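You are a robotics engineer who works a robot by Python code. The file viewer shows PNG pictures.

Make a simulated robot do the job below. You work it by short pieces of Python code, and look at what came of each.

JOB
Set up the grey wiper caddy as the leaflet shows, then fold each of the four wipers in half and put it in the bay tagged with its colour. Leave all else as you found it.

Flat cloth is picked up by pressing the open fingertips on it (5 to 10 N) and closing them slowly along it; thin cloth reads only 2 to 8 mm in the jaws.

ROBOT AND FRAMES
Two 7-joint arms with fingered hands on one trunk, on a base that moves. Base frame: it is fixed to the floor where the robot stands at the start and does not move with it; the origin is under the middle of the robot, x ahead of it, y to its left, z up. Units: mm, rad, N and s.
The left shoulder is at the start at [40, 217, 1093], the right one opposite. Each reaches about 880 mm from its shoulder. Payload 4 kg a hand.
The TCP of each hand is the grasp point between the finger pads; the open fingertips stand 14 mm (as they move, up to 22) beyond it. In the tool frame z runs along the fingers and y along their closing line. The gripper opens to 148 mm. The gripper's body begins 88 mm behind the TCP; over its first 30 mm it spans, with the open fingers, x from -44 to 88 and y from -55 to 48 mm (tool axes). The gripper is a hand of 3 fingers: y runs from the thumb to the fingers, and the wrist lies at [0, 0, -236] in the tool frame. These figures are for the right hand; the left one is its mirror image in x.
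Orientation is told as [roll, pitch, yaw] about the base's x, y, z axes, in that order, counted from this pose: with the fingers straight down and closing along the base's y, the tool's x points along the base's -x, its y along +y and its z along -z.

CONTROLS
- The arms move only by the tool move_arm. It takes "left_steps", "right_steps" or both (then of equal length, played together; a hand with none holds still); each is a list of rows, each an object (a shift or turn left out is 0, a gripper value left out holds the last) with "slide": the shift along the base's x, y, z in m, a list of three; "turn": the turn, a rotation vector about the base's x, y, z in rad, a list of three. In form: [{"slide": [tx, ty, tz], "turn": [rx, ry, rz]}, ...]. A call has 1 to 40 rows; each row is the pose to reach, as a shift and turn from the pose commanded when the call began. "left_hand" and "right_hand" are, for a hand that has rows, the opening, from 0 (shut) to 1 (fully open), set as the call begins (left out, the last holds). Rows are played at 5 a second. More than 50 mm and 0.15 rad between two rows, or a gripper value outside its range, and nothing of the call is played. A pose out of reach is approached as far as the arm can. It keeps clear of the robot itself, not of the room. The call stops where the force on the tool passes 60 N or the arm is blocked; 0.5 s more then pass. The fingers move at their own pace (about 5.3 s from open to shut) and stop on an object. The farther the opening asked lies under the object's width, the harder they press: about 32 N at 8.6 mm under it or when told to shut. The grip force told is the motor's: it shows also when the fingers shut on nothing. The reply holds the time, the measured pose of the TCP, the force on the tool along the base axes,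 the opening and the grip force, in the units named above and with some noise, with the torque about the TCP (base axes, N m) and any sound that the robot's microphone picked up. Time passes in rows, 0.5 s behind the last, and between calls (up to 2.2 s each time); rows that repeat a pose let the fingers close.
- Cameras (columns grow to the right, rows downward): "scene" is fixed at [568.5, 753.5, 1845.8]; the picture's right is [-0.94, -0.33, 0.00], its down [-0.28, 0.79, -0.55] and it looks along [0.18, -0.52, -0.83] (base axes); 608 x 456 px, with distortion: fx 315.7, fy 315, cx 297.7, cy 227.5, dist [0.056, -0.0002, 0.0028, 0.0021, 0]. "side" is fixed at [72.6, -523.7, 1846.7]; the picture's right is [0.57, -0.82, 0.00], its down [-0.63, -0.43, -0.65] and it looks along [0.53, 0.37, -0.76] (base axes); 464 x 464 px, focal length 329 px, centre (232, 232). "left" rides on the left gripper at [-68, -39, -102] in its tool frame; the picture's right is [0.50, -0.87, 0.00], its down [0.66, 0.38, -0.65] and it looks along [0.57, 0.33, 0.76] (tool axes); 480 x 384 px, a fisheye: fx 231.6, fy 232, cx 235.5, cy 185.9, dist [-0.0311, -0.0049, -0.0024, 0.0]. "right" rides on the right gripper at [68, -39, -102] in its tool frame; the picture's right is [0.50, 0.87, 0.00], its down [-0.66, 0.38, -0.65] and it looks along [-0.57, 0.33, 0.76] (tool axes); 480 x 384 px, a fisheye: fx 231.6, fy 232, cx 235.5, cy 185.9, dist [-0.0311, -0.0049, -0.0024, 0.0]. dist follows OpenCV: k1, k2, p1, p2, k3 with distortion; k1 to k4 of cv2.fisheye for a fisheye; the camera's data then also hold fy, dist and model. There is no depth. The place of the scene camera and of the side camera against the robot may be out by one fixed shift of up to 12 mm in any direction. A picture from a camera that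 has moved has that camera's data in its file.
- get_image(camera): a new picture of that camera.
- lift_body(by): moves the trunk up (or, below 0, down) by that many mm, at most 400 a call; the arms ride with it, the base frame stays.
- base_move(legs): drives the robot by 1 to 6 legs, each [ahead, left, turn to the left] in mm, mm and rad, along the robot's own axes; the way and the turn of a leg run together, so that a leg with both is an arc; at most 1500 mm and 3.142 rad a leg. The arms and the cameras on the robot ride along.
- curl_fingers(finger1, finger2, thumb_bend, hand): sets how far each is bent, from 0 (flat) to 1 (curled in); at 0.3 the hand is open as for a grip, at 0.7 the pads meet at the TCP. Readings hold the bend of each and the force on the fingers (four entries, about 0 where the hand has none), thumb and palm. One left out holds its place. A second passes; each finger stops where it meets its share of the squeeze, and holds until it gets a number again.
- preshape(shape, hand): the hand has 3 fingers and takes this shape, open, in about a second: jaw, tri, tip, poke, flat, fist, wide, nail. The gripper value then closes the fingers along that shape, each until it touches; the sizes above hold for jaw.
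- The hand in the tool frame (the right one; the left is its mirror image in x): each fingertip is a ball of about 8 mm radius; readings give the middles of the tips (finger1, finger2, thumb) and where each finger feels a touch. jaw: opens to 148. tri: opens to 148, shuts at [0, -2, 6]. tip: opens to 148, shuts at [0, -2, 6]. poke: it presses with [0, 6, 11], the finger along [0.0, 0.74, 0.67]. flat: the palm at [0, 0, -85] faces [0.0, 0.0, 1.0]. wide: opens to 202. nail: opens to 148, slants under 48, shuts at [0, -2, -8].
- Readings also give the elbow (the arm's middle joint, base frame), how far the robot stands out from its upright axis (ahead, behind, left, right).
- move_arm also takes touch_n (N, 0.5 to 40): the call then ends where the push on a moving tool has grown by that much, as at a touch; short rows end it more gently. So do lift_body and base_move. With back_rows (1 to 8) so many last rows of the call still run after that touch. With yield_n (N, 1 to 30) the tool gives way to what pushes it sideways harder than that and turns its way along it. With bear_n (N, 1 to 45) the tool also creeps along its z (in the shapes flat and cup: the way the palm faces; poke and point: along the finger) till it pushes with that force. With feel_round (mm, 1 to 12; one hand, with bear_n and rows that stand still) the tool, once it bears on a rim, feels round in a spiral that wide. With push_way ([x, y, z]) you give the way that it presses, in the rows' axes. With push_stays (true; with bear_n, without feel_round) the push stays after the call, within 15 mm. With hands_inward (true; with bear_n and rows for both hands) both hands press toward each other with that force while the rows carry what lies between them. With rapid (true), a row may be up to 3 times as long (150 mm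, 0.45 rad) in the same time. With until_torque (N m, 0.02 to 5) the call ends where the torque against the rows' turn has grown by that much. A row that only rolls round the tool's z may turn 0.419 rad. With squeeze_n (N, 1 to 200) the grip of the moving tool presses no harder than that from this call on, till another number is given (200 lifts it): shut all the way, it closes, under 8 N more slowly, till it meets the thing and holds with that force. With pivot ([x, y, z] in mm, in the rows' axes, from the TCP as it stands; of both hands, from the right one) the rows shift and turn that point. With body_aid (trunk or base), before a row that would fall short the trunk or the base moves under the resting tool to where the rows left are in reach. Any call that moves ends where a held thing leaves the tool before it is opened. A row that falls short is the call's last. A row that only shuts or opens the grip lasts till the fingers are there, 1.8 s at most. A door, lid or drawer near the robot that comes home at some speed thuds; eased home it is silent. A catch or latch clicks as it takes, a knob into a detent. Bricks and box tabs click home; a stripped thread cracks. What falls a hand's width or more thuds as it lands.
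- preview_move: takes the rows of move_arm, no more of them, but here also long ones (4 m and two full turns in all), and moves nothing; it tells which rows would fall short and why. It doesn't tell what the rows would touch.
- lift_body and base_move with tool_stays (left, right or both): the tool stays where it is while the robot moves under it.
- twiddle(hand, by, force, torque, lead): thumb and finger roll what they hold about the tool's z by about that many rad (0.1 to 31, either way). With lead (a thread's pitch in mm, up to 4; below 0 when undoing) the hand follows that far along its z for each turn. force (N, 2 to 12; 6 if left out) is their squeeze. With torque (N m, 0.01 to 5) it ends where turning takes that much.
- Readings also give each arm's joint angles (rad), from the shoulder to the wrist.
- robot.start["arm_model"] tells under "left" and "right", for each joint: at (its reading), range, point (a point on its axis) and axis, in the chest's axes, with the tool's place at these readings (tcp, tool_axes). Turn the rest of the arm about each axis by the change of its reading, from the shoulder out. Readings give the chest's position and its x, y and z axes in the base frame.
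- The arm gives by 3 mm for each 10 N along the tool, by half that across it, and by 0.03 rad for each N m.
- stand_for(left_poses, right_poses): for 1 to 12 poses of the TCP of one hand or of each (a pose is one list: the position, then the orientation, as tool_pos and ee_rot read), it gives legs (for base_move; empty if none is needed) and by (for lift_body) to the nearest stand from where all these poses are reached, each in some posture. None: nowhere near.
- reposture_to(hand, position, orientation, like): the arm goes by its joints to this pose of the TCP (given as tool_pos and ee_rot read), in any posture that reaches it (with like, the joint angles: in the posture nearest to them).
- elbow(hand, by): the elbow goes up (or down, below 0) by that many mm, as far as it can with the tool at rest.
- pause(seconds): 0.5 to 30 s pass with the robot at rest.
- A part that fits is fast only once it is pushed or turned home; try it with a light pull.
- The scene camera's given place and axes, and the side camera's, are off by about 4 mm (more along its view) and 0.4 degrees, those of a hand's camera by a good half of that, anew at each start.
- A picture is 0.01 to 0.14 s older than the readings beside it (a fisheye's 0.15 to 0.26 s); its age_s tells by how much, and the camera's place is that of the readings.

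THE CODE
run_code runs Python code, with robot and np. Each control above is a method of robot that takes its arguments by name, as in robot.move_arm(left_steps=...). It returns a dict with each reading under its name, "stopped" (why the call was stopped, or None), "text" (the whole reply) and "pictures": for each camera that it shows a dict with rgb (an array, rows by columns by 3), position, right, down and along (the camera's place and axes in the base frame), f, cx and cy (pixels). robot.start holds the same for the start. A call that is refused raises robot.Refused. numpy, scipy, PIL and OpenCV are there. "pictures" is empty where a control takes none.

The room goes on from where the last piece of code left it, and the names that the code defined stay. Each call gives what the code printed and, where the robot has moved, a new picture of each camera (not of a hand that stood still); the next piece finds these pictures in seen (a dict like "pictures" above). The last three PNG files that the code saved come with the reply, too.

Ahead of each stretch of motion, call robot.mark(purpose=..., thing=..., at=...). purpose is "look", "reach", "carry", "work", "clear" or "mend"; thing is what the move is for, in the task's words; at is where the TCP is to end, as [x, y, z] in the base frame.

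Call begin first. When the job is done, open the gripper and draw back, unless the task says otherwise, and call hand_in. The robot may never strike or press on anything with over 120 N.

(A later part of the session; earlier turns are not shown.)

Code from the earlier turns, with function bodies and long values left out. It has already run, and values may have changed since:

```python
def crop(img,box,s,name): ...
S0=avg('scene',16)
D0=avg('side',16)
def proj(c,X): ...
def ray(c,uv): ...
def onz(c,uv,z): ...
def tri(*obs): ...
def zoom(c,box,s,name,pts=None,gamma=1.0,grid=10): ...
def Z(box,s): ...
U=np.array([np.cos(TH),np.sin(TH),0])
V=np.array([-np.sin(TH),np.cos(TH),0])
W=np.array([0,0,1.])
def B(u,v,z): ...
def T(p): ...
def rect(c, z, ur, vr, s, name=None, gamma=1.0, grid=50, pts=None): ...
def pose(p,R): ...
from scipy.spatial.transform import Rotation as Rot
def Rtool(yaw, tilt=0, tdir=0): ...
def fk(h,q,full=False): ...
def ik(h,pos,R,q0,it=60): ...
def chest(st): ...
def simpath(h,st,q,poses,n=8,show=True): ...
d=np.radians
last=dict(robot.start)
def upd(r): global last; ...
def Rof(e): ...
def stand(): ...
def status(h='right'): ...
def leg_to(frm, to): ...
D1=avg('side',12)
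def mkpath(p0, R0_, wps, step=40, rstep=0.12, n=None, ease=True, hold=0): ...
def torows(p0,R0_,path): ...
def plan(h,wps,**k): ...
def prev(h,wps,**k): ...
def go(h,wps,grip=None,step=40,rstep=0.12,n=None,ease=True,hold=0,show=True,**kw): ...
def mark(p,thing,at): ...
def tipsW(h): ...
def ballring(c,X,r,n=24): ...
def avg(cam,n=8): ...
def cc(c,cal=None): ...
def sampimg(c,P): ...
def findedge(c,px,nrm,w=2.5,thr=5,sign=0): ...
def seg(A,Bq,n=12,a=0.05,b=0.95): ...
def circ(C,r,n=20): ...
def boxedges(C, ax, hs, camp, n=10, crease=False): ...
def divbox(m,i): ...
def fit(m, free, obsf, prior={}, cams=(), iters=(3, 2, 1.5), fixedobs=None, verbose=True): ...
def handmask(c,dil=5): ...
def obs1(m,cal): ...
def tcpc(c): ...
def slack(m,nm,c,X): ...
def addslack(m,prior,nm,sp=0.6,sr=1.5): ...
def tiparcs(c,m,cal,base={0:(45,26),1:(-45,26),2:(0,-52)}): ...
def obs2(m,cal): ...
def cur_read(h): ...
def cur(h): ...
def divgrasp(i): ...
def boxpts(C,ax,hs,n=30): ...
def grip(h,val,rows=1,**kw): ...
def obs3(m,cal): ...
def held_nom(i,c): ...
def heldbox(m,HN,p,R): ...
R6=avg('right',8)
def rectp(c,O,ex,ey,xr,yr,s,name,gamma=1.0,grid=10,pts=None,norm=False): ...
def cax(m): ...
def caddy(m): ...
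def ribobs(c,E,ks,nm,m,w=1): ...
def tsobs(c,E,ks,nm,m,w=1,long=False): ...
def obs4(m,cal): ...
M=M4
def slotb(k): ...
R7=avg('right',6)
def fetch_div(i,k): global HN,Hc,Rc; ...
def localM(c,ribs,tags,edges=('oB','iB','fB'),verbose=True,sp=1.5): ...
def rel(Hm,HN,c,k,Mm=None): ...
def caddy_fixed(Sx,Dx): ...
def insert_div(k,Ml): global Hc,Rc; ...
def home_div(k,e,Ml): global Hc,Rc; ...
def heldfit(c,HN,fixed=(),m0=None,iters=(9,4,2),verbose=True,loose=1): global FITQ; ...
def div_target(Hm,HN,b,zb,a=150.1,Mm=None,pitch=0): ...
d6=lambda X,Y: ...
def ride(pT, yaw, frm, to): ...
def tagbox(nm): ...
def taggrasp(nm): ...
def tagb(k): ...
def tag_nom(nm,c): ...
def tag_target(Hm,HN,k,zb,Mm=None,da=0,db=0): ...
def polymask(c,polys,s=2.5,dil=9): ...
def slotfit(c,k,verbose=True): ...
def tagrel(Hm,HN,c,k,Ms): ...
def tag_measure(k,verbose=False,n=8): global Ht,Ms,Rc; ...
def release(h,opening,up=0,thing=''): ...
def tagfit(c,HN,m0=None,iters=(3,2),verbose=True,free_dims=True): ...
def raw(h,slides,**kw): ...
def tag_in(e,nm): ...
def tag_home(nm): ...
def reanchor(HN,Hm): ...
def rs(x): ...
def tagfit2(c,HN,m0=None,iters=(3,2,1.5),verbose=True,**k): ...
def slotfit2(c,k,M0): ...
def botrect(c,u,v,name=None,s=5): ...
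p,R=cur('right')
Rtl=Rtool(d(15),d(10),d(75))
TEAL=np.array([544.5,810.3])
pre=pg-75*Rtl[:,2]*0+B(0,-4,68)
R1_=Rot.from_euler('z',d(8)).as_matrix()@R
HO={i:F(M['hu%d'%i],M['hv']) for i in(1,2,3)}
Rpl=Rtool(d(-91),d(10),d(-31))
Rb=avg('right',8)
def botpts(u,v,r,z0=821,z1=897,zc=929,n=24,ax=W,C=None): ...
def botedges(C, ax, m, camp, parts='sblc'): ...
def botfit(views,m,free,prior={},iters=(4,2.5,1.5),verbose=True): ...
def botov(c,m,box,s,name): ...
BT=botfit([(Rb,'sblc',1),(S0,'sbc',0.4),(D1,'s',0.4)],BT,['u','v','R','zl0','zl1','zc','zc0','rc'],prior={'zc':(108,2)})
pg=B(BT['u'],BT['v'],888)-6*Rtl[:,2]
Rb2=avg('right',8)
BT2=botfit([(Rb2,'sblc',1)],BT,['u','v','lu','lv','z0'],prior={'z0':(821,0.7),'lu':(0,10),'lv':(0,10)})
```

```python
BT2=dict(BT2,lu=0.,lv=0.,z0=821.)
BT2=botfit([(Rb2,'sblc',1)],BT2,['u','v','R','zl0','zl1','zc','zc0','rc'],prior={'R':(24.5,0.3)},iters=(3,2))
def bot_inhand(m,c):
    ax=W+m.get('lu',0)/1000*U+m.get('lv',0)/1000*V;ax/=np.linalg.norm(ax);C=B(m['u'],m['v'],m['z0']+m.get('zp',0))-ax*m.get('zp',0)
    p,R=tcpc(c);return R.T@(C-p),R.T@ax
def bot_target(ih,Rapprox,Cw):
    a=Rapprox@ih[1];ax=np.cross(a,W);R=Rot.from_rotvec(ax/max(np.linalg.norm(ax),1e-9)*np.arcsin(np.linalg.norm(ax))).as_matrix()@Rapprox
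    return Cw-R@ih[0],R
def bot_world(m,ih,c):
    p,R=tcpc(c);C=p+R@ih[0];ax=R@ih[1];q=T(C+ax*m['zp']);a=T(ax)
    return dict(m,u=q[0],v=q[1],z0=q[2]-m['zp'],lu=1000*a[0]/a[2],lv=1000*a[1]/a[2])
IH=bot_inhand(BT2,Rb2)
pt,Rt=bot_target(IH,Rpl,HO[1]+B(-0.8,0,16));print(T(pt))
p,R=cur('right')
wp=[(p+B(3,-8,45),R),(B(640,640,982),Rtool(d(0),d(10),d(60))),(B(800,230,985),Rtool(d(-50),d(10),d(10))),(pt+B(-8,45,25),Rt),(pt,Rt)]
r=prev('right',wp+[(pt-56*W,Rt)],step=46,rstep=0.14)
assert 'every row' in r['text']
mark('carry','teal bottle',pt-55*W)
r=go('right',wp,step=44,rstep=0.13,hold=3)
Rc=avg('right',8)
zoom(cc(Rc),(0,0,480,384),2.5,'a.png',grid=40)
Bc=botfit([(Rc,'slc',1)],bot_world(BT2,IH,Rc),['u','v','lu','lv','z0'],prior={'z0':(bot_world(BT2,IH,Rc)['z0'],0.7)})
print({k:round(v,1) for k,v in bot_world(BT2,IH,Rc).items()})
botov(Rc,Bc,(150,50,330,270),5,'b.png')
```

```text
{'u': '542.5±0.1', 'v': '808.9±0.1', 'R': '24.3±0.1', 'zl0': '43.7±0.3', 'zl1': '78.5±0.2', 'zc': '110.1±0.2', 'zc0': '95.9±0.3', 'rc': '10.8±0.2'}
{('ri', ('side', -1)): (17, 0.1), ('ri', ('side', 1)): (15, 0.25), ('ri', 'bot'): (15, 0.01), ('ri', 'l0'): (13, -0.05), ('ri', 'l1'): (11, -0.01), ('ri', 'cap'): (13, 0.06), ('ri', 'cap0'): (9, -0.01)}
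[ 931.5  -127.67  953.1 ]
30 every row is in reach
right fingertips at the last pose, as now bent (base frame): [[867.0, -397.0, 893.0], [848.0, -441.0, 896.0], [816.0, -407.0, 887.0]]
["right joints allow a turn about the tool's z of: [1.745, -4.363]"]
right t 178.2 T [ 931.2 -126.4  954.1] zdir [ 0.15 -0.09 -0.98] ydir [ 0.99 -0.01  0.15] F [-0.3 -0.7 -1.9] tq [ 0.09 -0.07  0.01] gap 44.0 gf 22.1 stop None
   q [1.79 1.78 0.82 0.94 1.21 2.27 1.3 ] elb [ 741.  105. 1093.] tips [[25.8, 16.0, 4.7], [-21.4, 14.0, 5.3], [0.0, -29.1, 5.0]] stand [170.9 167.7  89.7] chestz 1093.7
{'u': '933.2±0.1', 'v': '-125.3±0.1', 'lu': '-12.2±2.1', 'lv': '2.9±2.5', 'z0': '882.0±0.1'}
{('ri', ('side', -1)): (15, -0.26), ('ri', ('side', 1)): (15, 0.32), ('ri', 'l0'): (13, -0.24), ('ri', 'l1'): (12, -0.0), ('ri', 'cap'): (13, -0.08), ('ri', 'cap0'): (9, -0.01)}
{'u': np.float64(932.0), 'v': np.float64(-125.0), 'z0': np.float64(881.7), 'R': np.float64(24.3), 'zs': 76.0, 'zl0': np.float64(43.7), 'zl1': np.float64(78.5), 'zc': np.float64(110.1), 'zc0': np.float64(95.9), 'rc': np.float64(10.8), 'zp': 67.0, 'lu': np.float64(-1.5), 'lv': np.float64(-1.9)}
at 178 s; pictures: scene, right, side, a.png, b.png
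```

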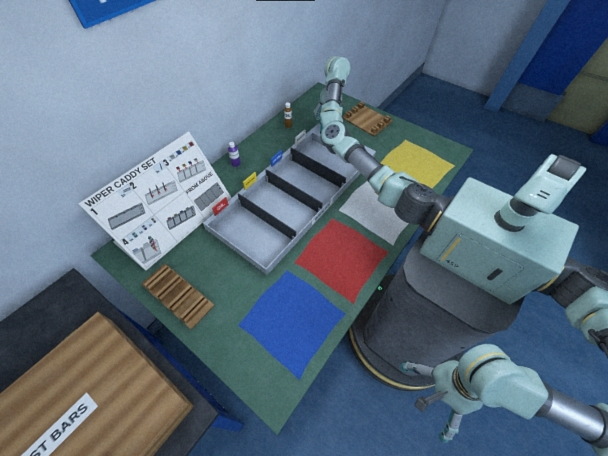

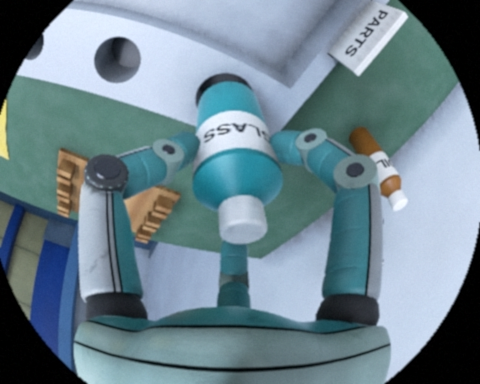

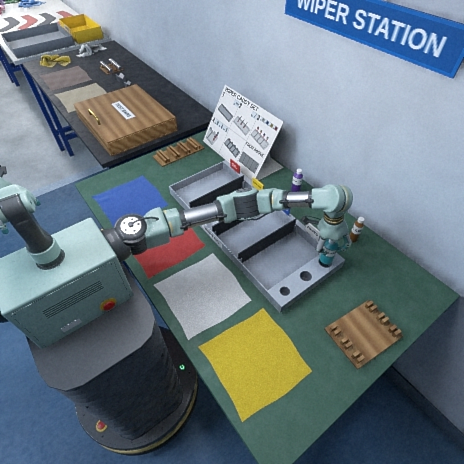

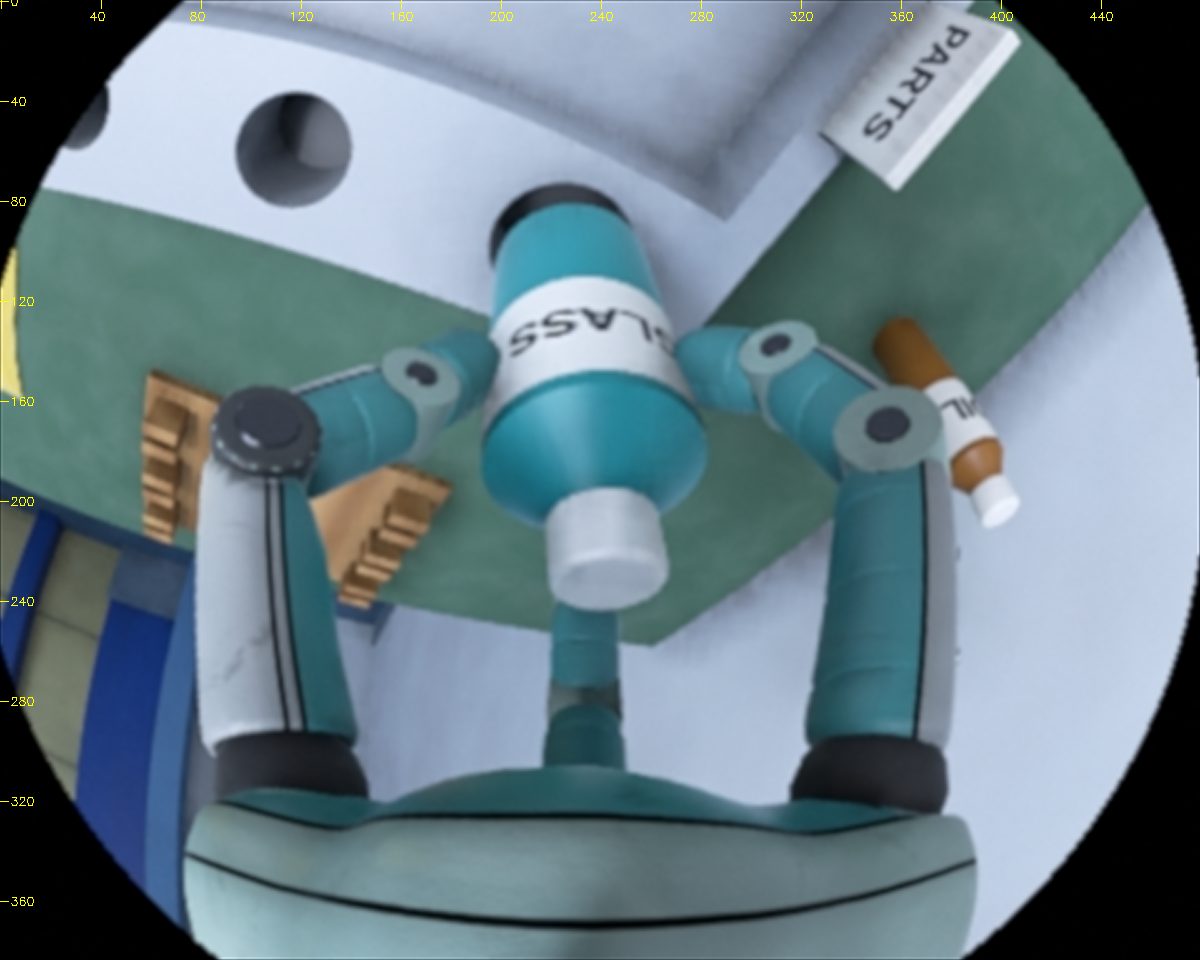

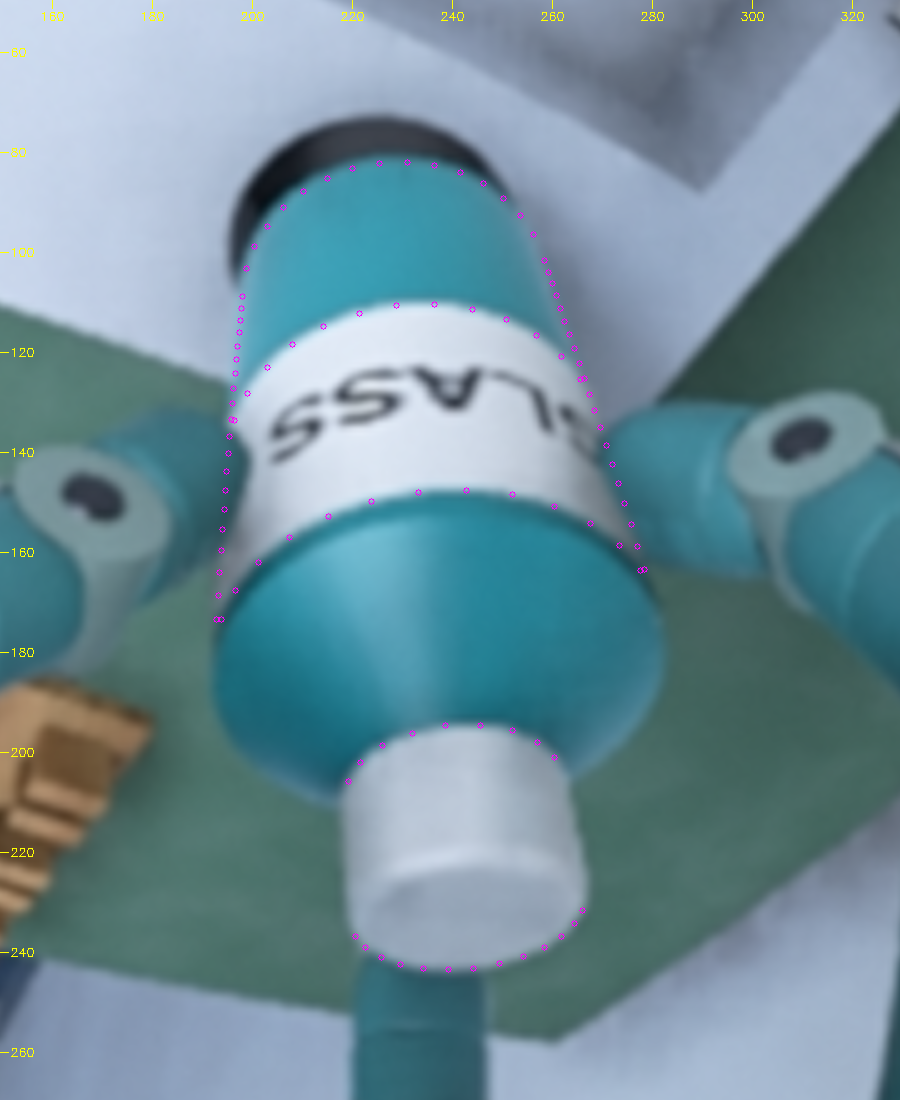

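```python
def holefit(c,i,others=(),span=1.2,edges=('oR','iR'),verbose=True):
    m=dict(M);cp=cc(c)['position']
    def ob(m,cal):
        E,F=caddy(m);C=F(m['hu%d'%i],m['hv']);a=cp-C;a[2]=0;a/=np.linalg.norm(a);b=np.cross(W,a);t=np.linspace(-span,span,17)[:,None]
        e=(C+m['hr%d'%i]*(np.cos(t)*a+np.sin(t)*b),-np.sin(t)*a+np.cos(t)*b)
        pa=proj(cc(c),[e[0][8],e[0][8]+e[1][8],e[0][8]+a]);tt=pa[1]-pa[0]
        o=[(c,'h',*e,{'sign':int(np.sign((pa[2]-pa[0])@np.array([-tt[1],tt[0]]))),'thr':12})]
        for k in others: o.append((c,k,*E[k],{'w':0.3}))
        return o
    pr={'u0':(M['u0'],2),'v0':(M['v0'],2),'zt':(M['zt'],0.5),'hr%d'%i:(M['hr%d'%i],0.2)}
    mm,_,dd,_=fit(m,list(pr),ob,prior=pr,iters=(4,2,1.5),verbose=verbose)
    if verbose: print({k[2]:(len(r),round(float(np.median(r)),2),round(float(np.std(r)),2)) for k,r in dd.items() if len(r)})
    return caddy(mm)[1](mm['hu%d'%i],mm['hv']),mm
def botbottom(m):
    ax=W+m['lu']/1000*U+m['lv']/1000*V;ax/=np.linalg.norm(ax);return B(m['u'],m['v'],m['z0']+m['zp'])-ax*m['zp']
Bc=botfit([(Rc,'sblc',1)],Bc,['u','v','lu','lv','z0'],prior={'z0':(881.7,0.7)},iters=(2,1.5))
Hh,Mh=holefit(Rc,1,('h2',),span=1.0)
print(T(Hh),T(botbottom(Bc)),T(botbottom(Bc)-Hh))
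_=rectp(cc(Rc),Hh,V,U,(50,-50),(50,-50),7,'a.png',grid=10)
zoom(cc(Rc),(180,60,280,130),10,'b.png',pts=list(circ(Hh,Mh['hr1'],40)[0])+list(circ(botbottom(Bc)*[1,1,0]+Hh*[0,0,1],24.0,20)[0]))
```

```text
{'u': '933.0±0.1', 'v': '-125.2±0.1', 'lu': '-3.0±1.5', 'lv': '-4.6±1.7', 'z0': '881.9±0.1'}
{('ri', ('side', -1)): (16, -0.13), ('ri', ('side', 1)): (13, 0.83), ('ri', 'bot'): (13, -0.22), ('ri', 'l0'): (13, 0.15), ('ri', 'l1'): (12, -0.09), ('ri', 'cap'): (13, -0.15), ('ri', 'cap0'): (9, -0.13)}
{'u0': '682.3±0.2', 'v0': '-162.2±0.2', 'zt': '864.5±0.4', 'hr1': '24.3±0.2'}
{'h': (17, -0.03, 0.08), 'h2': (20, -0.53, 0.64)}
[ 931.39 -126.03  864.54] [ 933.25 -124.87  881.93] [ 1.86  1.15 17.38]
at 178 s; pictures: a.png, b.png
```

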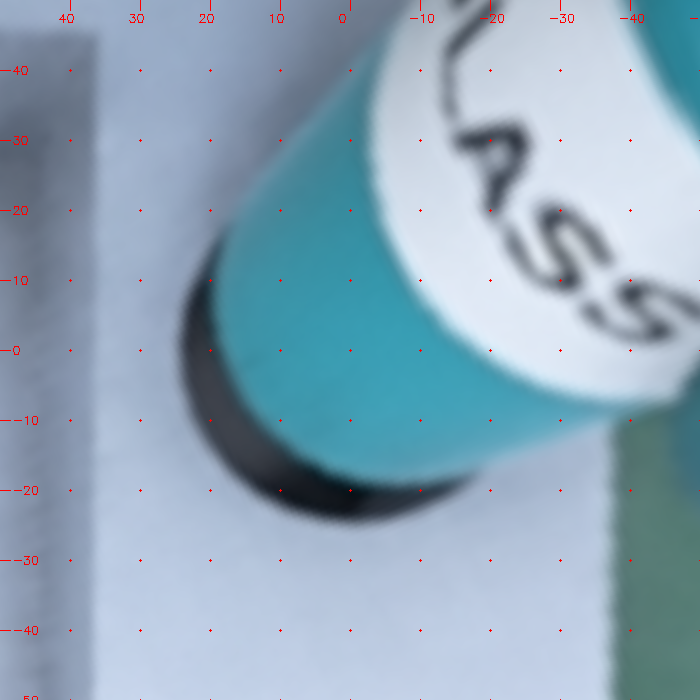

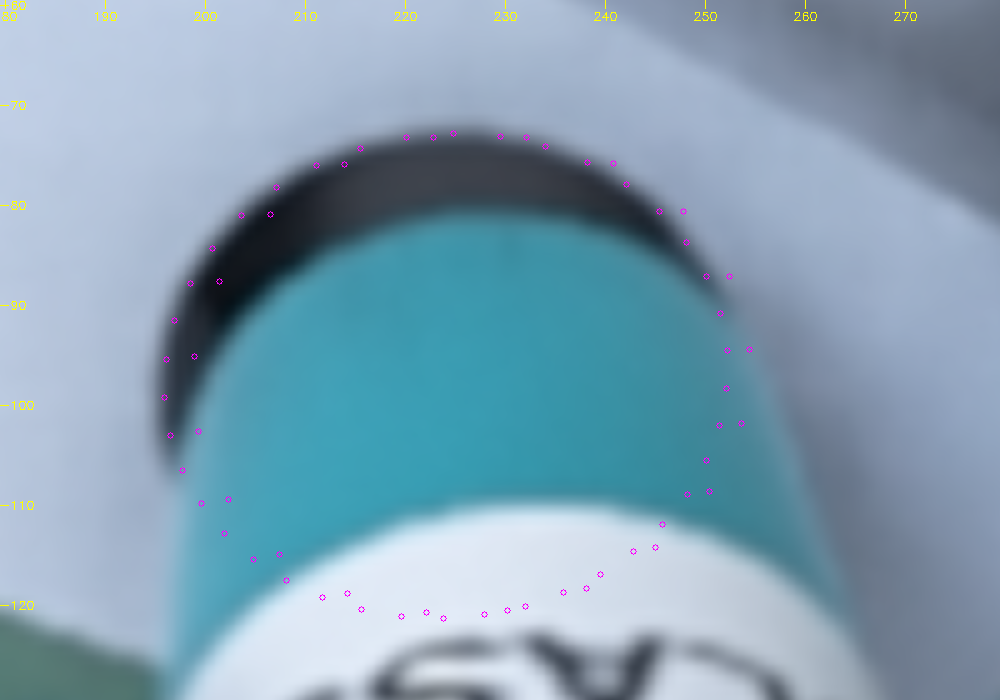

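```python
def bot_in(off,nm,turn=None,depth=8):
    p,R=cur('right');h=off[2];c=-np.array([off[0],off[1],0])
    zs=[-(h-4)*0.4,-(h-4)*0.75,-(h-4)]+list(-(h-4)-2*np.arange(1,3+depth//2))
    mark('carry',nm,p-(h+40)*W)
    rows=[{'slide':[float(x)/1000 for x in c*min(1,0.6+0.4*i)+z*W]} for i,z in enumerate(zs)]
    if turn is not None:
        for i,rw in enumerate(rows): rw['turn']=[float(x) for x in turn*min(1,0.6+0.4*i)]
    r=upd(robot.move_arm(right_steps=rows,touch_n=3.5));status('right')
    p2,_=cur('right');print('moved',T(p2-p),'asked',T(c+zs[-1]*W))
    return r['stopped'] is None and abs((p2-p)[2]-zs[-1])<1.5
F0=last['right_contact_force'][2]
ok=bot_in(botbottom(Bc)-Hh+0.1*V,'teal bottle');print(ok)
Rc2=avg('right',6)
zoom(cc(Rc2),(150,50,330,270),5,'a.png')
```

```text
right t 180.6 T [ 929.1 -127.7  928.1] zdir [ 0.15 -0.09 -0.98] ydir [ 0.99 -0.01  0.15] F [ 0.8 -1.4 -1.3] tq [ 0.07 -0.08  0.  ] gap 44.0 gf 22.2 stop None
   q [1.89 1.75 0.84 0.98 1.21 2.15 1.34] elb [ 744.  116. 1086.] tips [[25.5, 17.1, 5.4], [-21.4, 14.0, 5.3], [0.0, -29.1, 5.0]] stand [170.9 167.7  89.7] chestz 1093.7
moved [ -2.14  -1.25 -25.95] asked [ -1.86  -1.25 -25.38]
True
at 181 s; pictures: scene, right, side, a.png
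```

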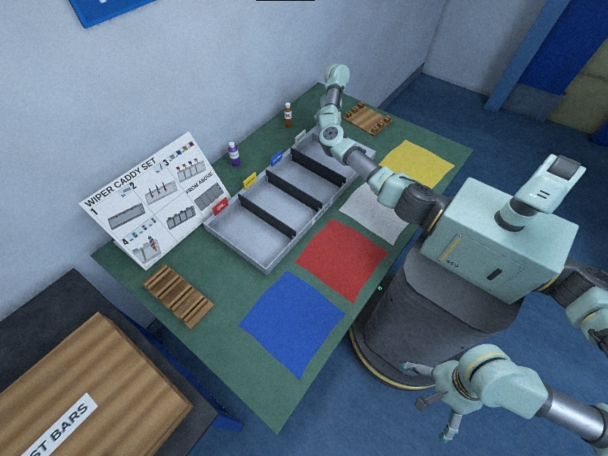

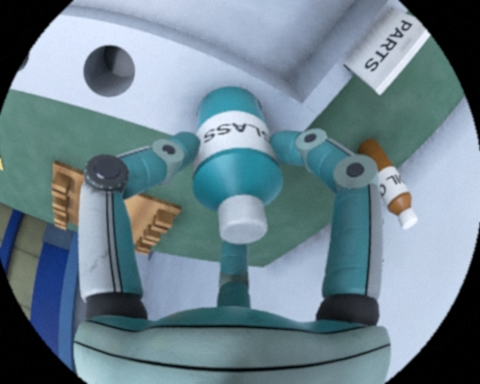

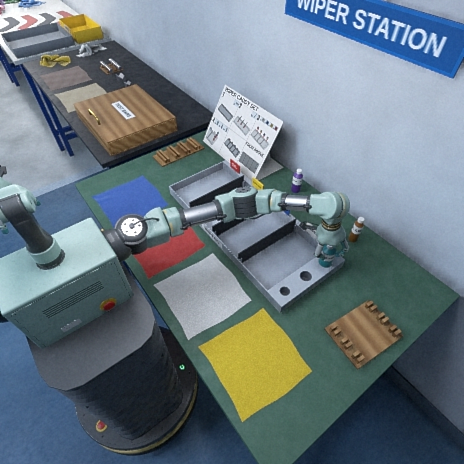

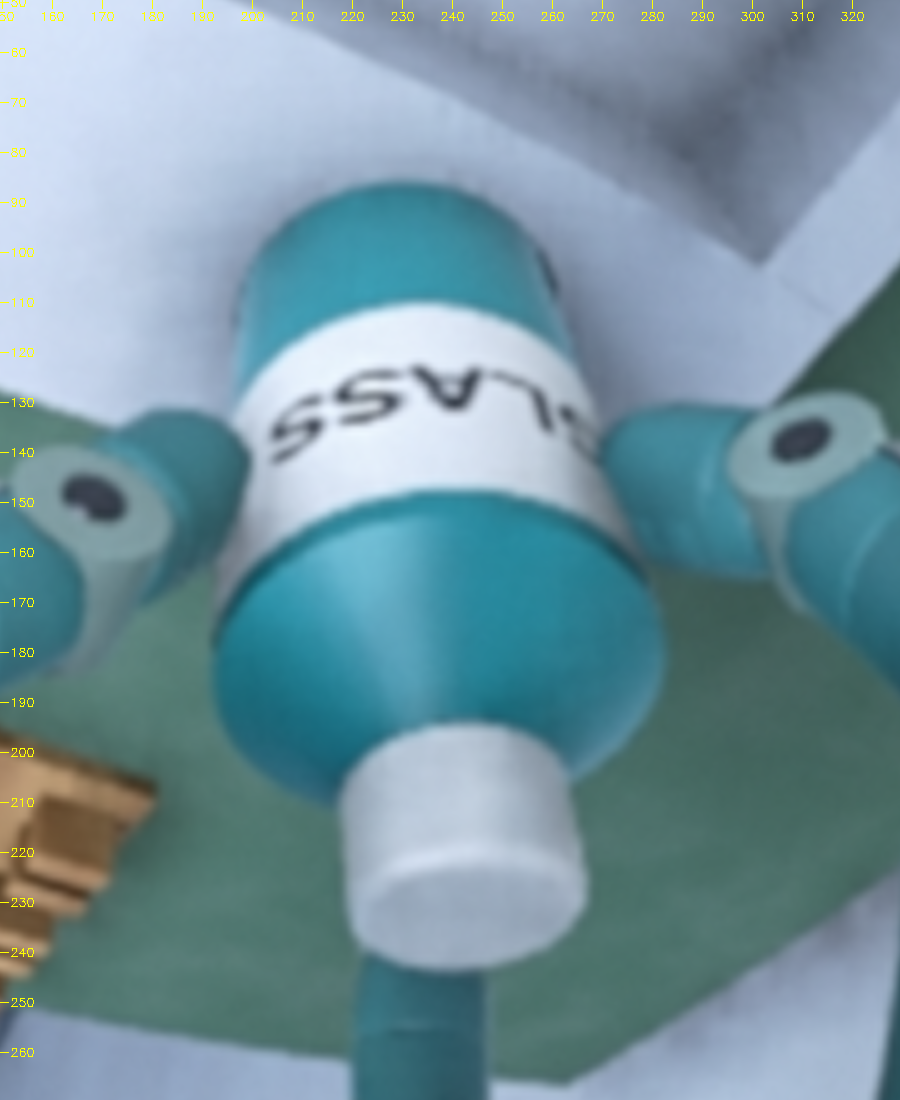

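```python
p,R=cur('right');mark('work','teal bottle',p-32*W)
r=go('right',[(p-38*W+0.4*U-0.6*V,R)],step=4.6,ease=False,touch_n=10);print(T(cur('right')[0]))
Rc2=avg('right',6)
zoom(cc(Rc2),(150,50,330,270),5,'a.png')
```

```text
["right joints allow a turn about the tool's z of: [1.571, -4.363]", "stopped in row 9 (right hand): the force on the tool changed by as much as was asked; the commanded pose now lies on the row's line, as far along as the tool got"]
right t 183.2 T [ 929.3 -128.3  896.7] zdir [ 0.15 -0.09 -0.98] ydir [ 0.99 -0.01  0.15] F [ 0.7 -1.7  2.3] tq [ 0.08 -0.03  0.  ] gap 44.4 gf 22.1 stop stopped in row 9 (right hand): the force on the tool changed by as much as was asked; the commanded pose now lies on the row's line, as far along as the tool got
   q [1.99 1.74 0.86 0.99 1.23 2.   1.4 ] elb [ 745.  121. 1079.] tips [[25.5, 17.1, 5.4], [-23.2, 14.2, 6.3], [0.4, -28.2, 5.3]] stand [170.9 167.7  89.7] chestz 1093.7
[ 929.33 -128.28  896.66]
at 183 s; pictures: scene, right, side, a.png
```

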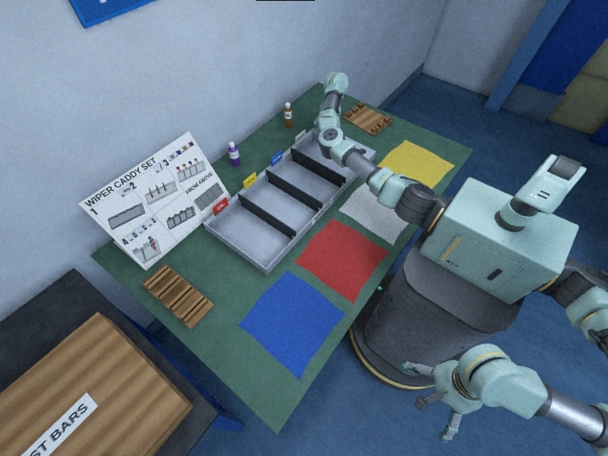

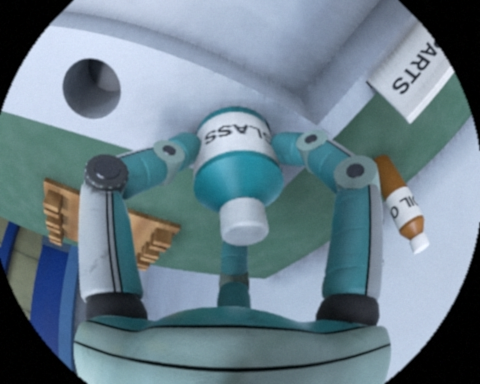

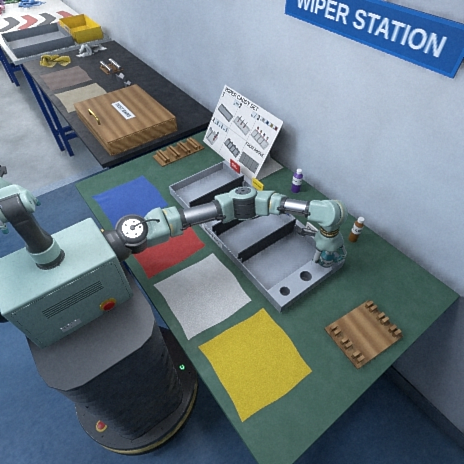

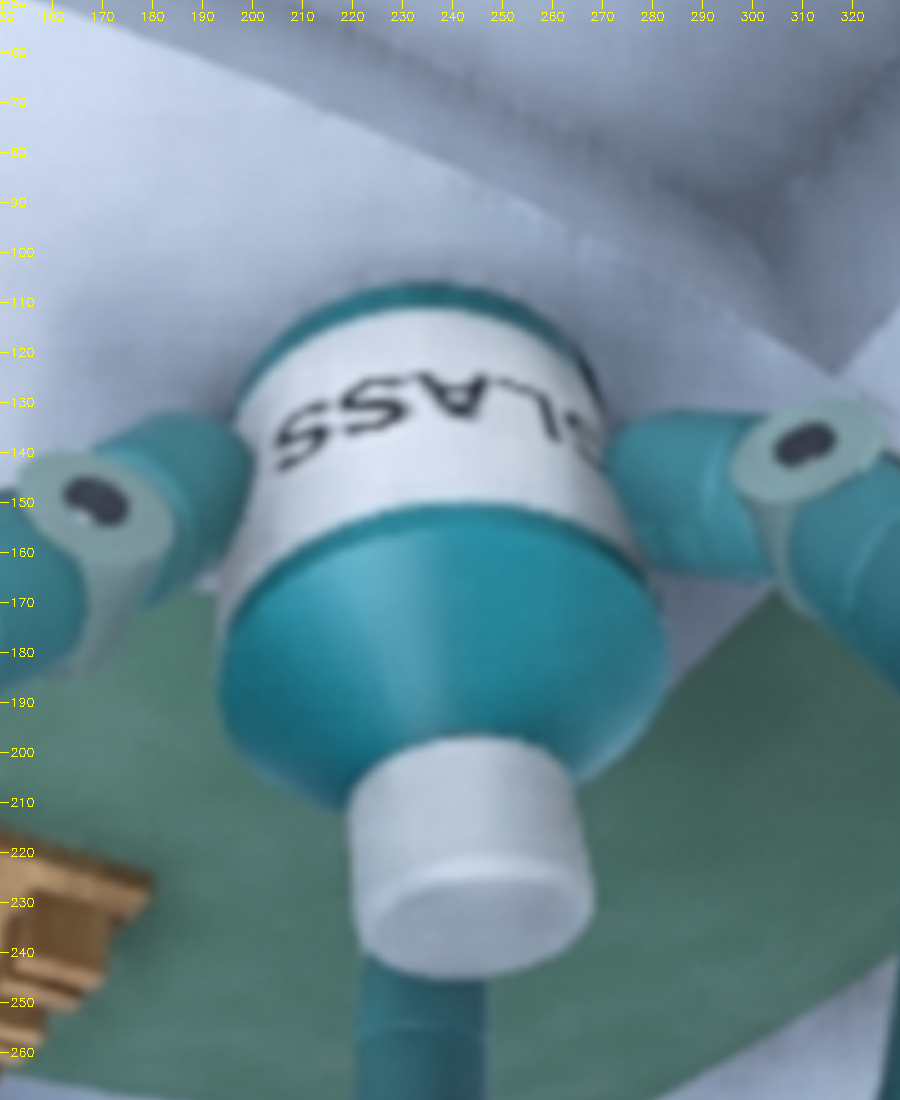

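```python
p,R=cur('right');mark('clear','teal bottle',p+60*W)
r=upd(robot.move_arm(right_steps=[{'slide':[0,0,0]}],right_hand=68/148));status('right')
BP={'u':1155.5,'v':246.,'z0':821.,'R':20.3,'zs':86.,'zl0':47.,'zl1':85.,'zc':117.,'zc0':103.,'rc':10.5,'zp':68.,'lu':0.,'lv':0.}
BP=botfit([(R6,'sbl',1),(R7,'sbl',1),(S0,'s',0.5),(D0,'s',0.5)],BP,['u','v','R','zl0','zl1'],iters=(3,2))
TP=d(37)
Rp=Rtool(d(3),TP,d(3))
pg=B(BP['u'],BP['v'],889)-6*Rp[:,2]+2.5*Rp[:,1]
pre=pg+B(-12,0,82)
p,R=cur('right')
wp=[(p+58*W,R),(B(1000,20,1000),Rtool(d(-45),d(22),d(-12))),(pre,Rp)]
r=prev('right',wp+[(pg+35*W,Rp),(pg,Rp),(pg+B(-8,0,50),Rp),(B(1050,150,1000),Rp),(HO[2]+95*W,Rp),(HO[2]+35*W,Rp)],n=40)
q=simpath('right',(170.9,167.7,89.7,1093.7),np.array(last['right_joint angles']),[('up',*wp[0]),('mid',*wp[1]),('pre',*wp[2]),('pg',pg,Rp),('c',B(1050,150,1000),Rp),('hov',HO[2]+95*W,Rp),('in',HO[2]+35*W,Rp)])
```

```text
right t 184.5 T [ 929.3 -127.9  895.9] zdir [ 0.15 -0.09 -0.98] ydir [ 0.99 -0.01  0.15] F [ 0.2 -0.8 -0.4] tq [0.11 0.01 0.01] gap 67.7 gf 0.0 stop None
   q [1.99 1.74 0.86 0.99 1.23 2.   1.4 ] elb [ 745.  121. 1079.] tips [[36.5, 20.5, 5.7], [-35.9, 20.9, 5.8], [-0.5, -42.1, 5.5]] stand [170.9 167.8  89.7] chestz 1093.7
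{'u': '1153.6±0.4', 'v': '245.7±0.2', 'R': '19.1±0.1', 'zl0': '48.4±0.2', 'zl1': '85.5±0.2'}
{('ri', ('side', -1)): (20, -0.19), ('ri', ('side', 1)): (20, -0.54), ('ri', 'bot'): (15, -0.45), ('ri', 'l0'): (13, -0.29), ('ri', 'l1'): (13, -0.2), ('sc', ('side', -1)): (16, 0.51), ('sc', ('side', 1)): (18, 0.13), ('si', ('side', -1)): (20, 0.13), ('si', ('side', 1)): (17, -0.2)}
40 every row is in reach
right fingertips at the last pose, as now bent (base frame): [[731.0, -357.0, 873.0], [787.0, -372.0, 916.0], [742.0, -425.0, 895.0]]
up err 0/0 [1.81 1.76 0.82 0.95 1.2  2.25 1.32] sw 601 elbow [ 740.  107. 1093.]
mid err 0/0 [1.92 1.35 0.91 1.21 1.24 1.98 0.75] sw 566 elbow [ 748.  246. 1132.]
pre err 0/0 [1.72 1.15 1.28 0.82 1.54 1.36 0.69] sw 615 elbow [ 732.  321. 1122.]
pg err 0/0 [1.51 1.19 1.63 0.73 1.56 1.13 0.77] sw 623 elbow [ 737.  308. 1088.]
c err 0/0 [1.85 1.06 1.21 1.4  1.52 1.6  0.09] sw 534 elbow [ 720.  345. 1148.]
hov err 0/0 [ 2.16  1.7   0.72  1.78  1.14  2.67 -1.25] sw 456 elbow [ 745.  131. 1076.]
in err 0/0 [ 2.35  1.69  0.72  1.8   1.39  2.35 -1.12] sw 453 elbow [ 747.  140. 1067.]
at 185 s; pictures: scene, right, side
```

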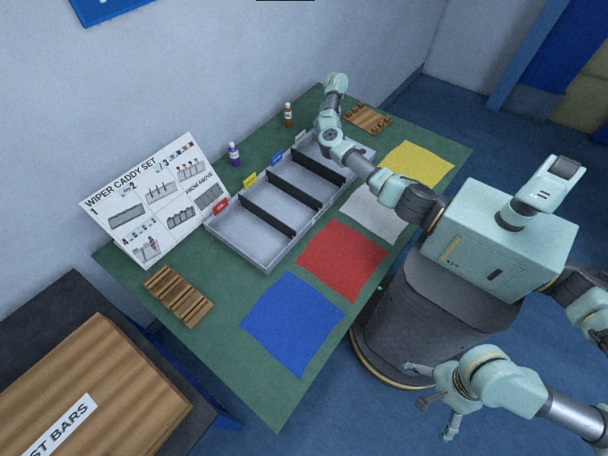

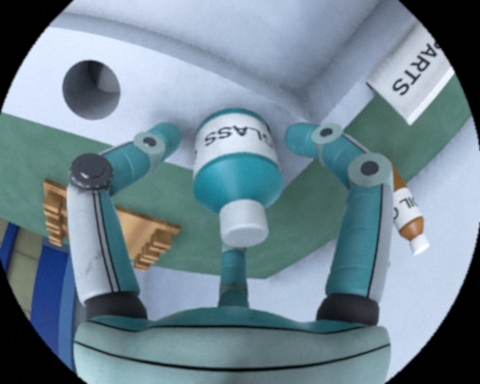

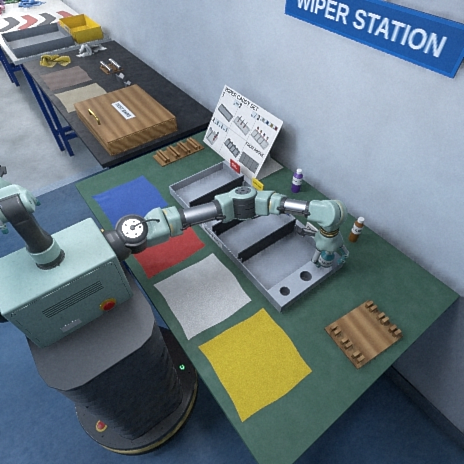

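```python
r=go('right',[(p+58*W,R)],step=30,ease=False,show=False)
mark('reach','purple bottle',pg)
r=go('right',wp[1:],step=40,rstep=0.14,hold=3)
Rb=avg('right',8)
zoom(cc(Rb),(0,0,480,384),2.5,'a.png',grid=40)
BP=botfit([(Rb,'sblc',1),(R6,'s',0.5),(S0,'s',0.5),(D0,'s',0.5)],dict(BP,R=20,u=1155),['u','v','R','zl0','zl1','zc','zc0','rc'],iters=(4,3,2))
botov(Rb,BP,(150,30,330,250),5,'b.png')
```

```text
["right joints allow a turn about the tool's z of: [1.745, -4.363]"]
["right joints allow a turn about the tool's z of: [2.269, -3.665]"]
right t 189.2 T [1137.7  246.9  974.6] zdir [ 0.6   0.03 -0.8 ] ydir [-0.05  1.    0.  ] F [-0.3 -2.1 -1.4] tq [ 0.25 -0.17  0.19] gap 67.7 gf 0.1 stop None
   q [1.66 1.16 1.25 0.85 1.6  1.43 0.65] elb [ 734.  323. 1115.] tips [[36.5, 20.5, 5.7], [-37.4, 21.1, 5.4], [-0.5, -42.1, 5.5]] stand [170.9 167.7  89.7] chestz 1093.7
{'u': '1155.6±0.2', 'v': '245.3±0.1', 'R': '20.4±0.1', 'zl0': '47.4±0.3', 'zl1': '84.6±0.2', 'zc': '115.0±0.3', 'zc0': '102.1±0.4', 'rc': '11.0±0.3'}
{('ri', ('side', -1)): (20, -0.33), ('ri', ('side', 1)): (20, 0.61), ('ri', 'bot'): (15, -0.01), ('ri', 'l0'): (13, -0.01), ('ri', 'l1'): (12, -0.0), ('ri', 'cap'): (7, -0.08), ('ri', 'cap0'): (9, 0.02), ('sc', ('side', -1)): (16, 0.03), ('sc', ('side', 1)): (18, 0.25), ('si', ('side', -1)): (20, 0.2), ('si', ('side', 1)): (17, 0.42)}
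at 189 s; pictures: scene, right, side, a.png, b.png
```

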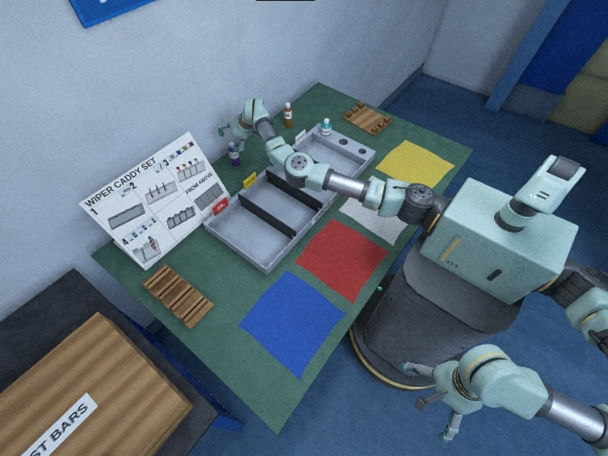

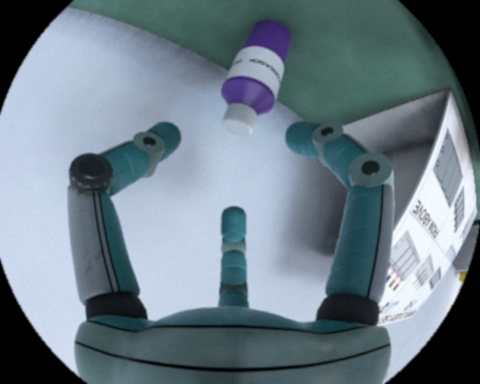

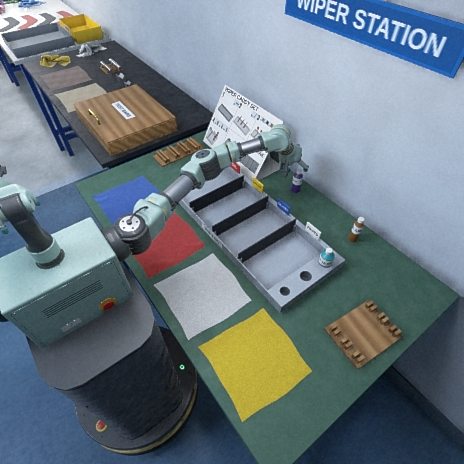

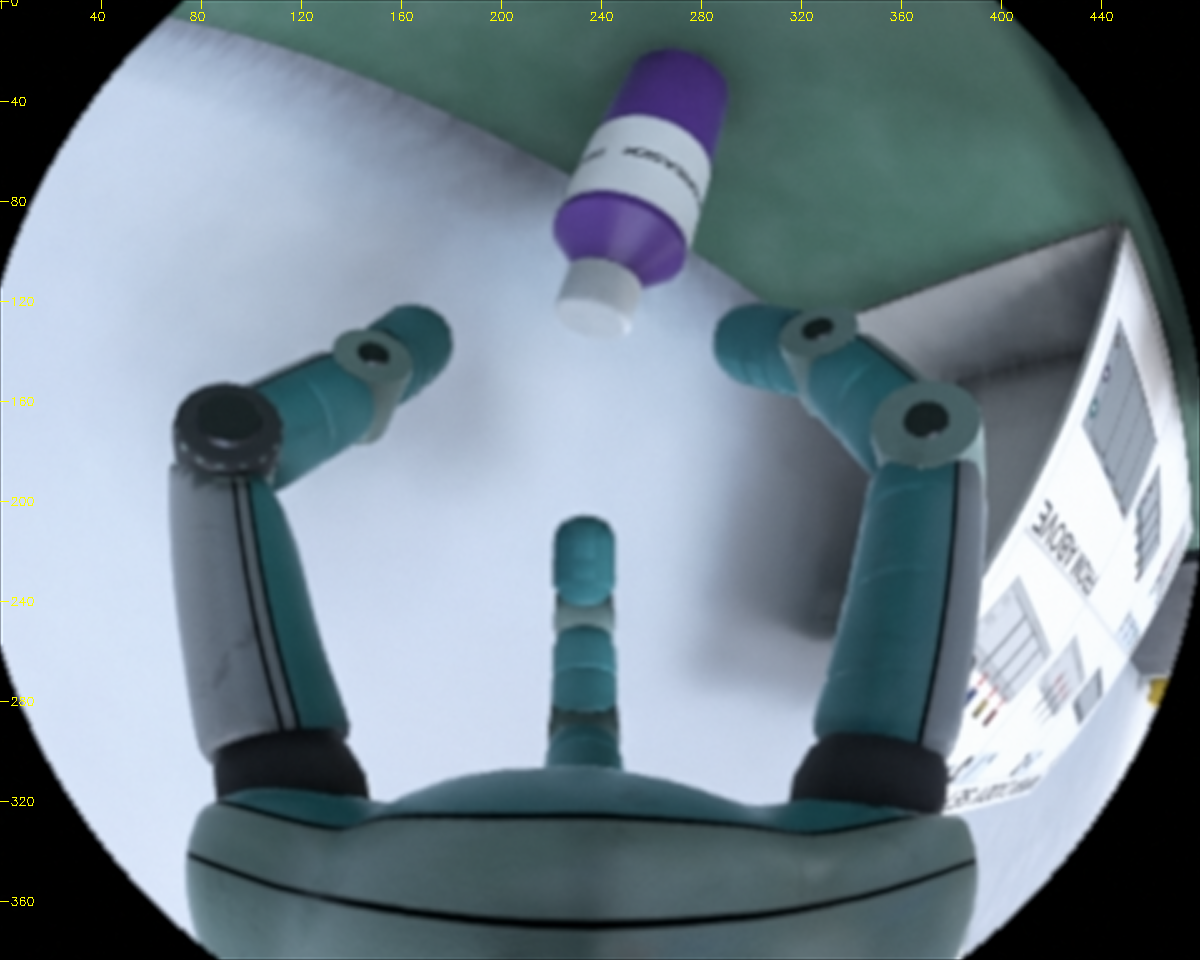

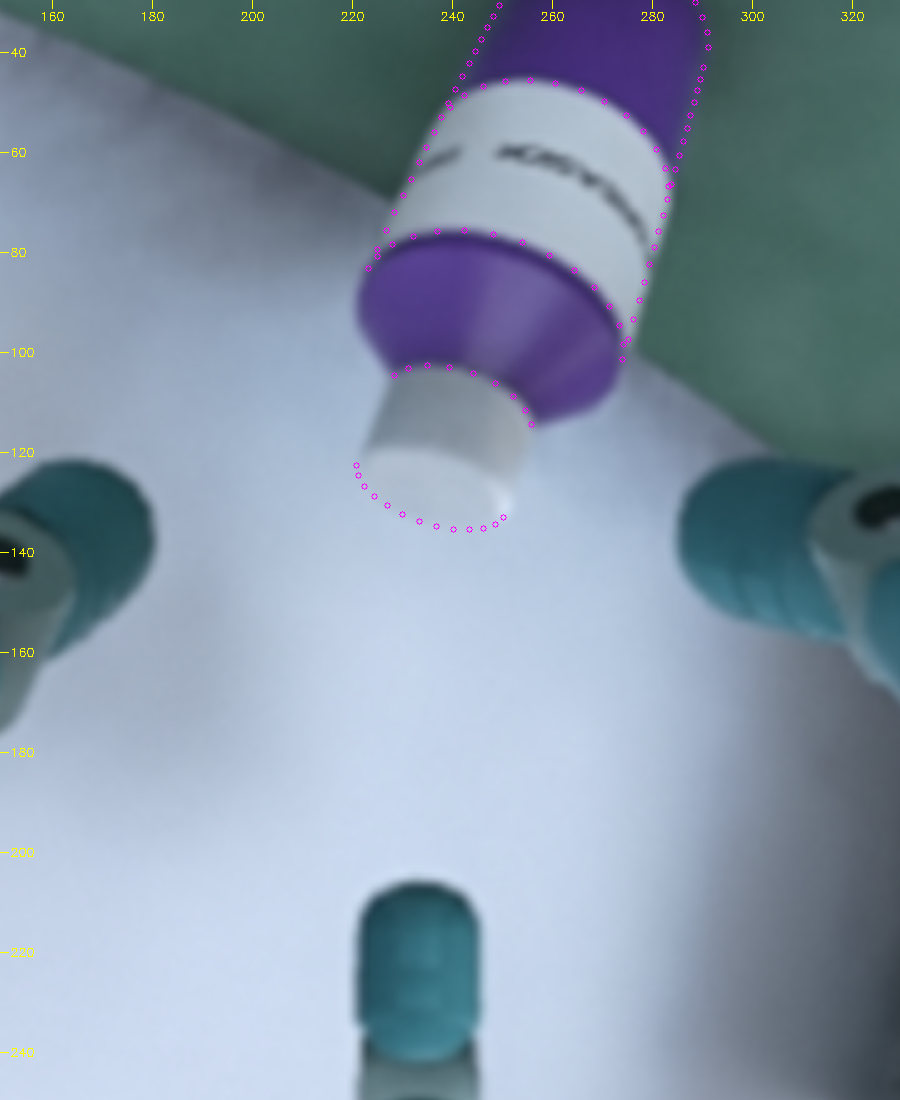

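```python
pg=B(BP['u'],BP['v'],888)-6*Rp[:,2]+2.5*Rp[:,1]
mark('reach','purple bottle',pg)
r=go('right',[(pg+B(-2,0,45),Rp),(pg,Rp)],step=22,hold=2)
Rb1=avg('right',8)
BP1=botfit([(Rb1,'sblc',1)],BP,['u','v','R','zl0','zl1','zc','zc0','rc'],prior={'R':(20.3,0.2)},iters=(4,3,2))
botov(Rb1,BP1,(150,50,330,270),5,'a.png')
print(T(cur('right')[0]),T(pg))
```

```text
["right joints allow a turn about the tool's z of: [2.269, -3.665]"]
right t 190.9 T [1151.7  247.6  893.5] zdir [ 0.61  0.03 -0.8 ] ydir [-0.05  1.   -0.  ] F [ 0.5 -0.8 -2. ] tq [ 0.08 -0.14  0.07] gap 67.7 gf 0.1 stop None
   q [1.48 1.18 1.61 0.77 1.63 1.17 0.72] elb [ 739.  314. 1083.] tips [[36.5, 20.5, 5.7], [-37.4, 21.1, 5.4], [-0.5, -42.1, 5.5]] stand [170.9 167.7  89.7] chestz 1093.7
{'u': '1154.3±0.2', 'v': '245.0±0.1', 'R': '20.4±0.1', 'zl0': '48.0±0.1', 'zl1': '84.3±0.1', 'zc': '115.8±0.1', 'zc0': '101.6±0.2', 'rc': '11.4±1.0'}
{('ri', ('side', -1)): (18, -0.54), ('ri', ('side', 1)): (20, -0.11), ('ri', 'bot'): (15, 0.09), ('ri', 'l0'): (13, -0.01), ('ri', 'l1'): (13, 0.02), ('ri', 'cap'): (13, -0.11), ('ri', 'cap0'): (9, -0.09)}
[1151.71  247.58  893.47] [1151.86  247.63  892.79]
at 191 s; pictures: scene, right, side, a.png
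```

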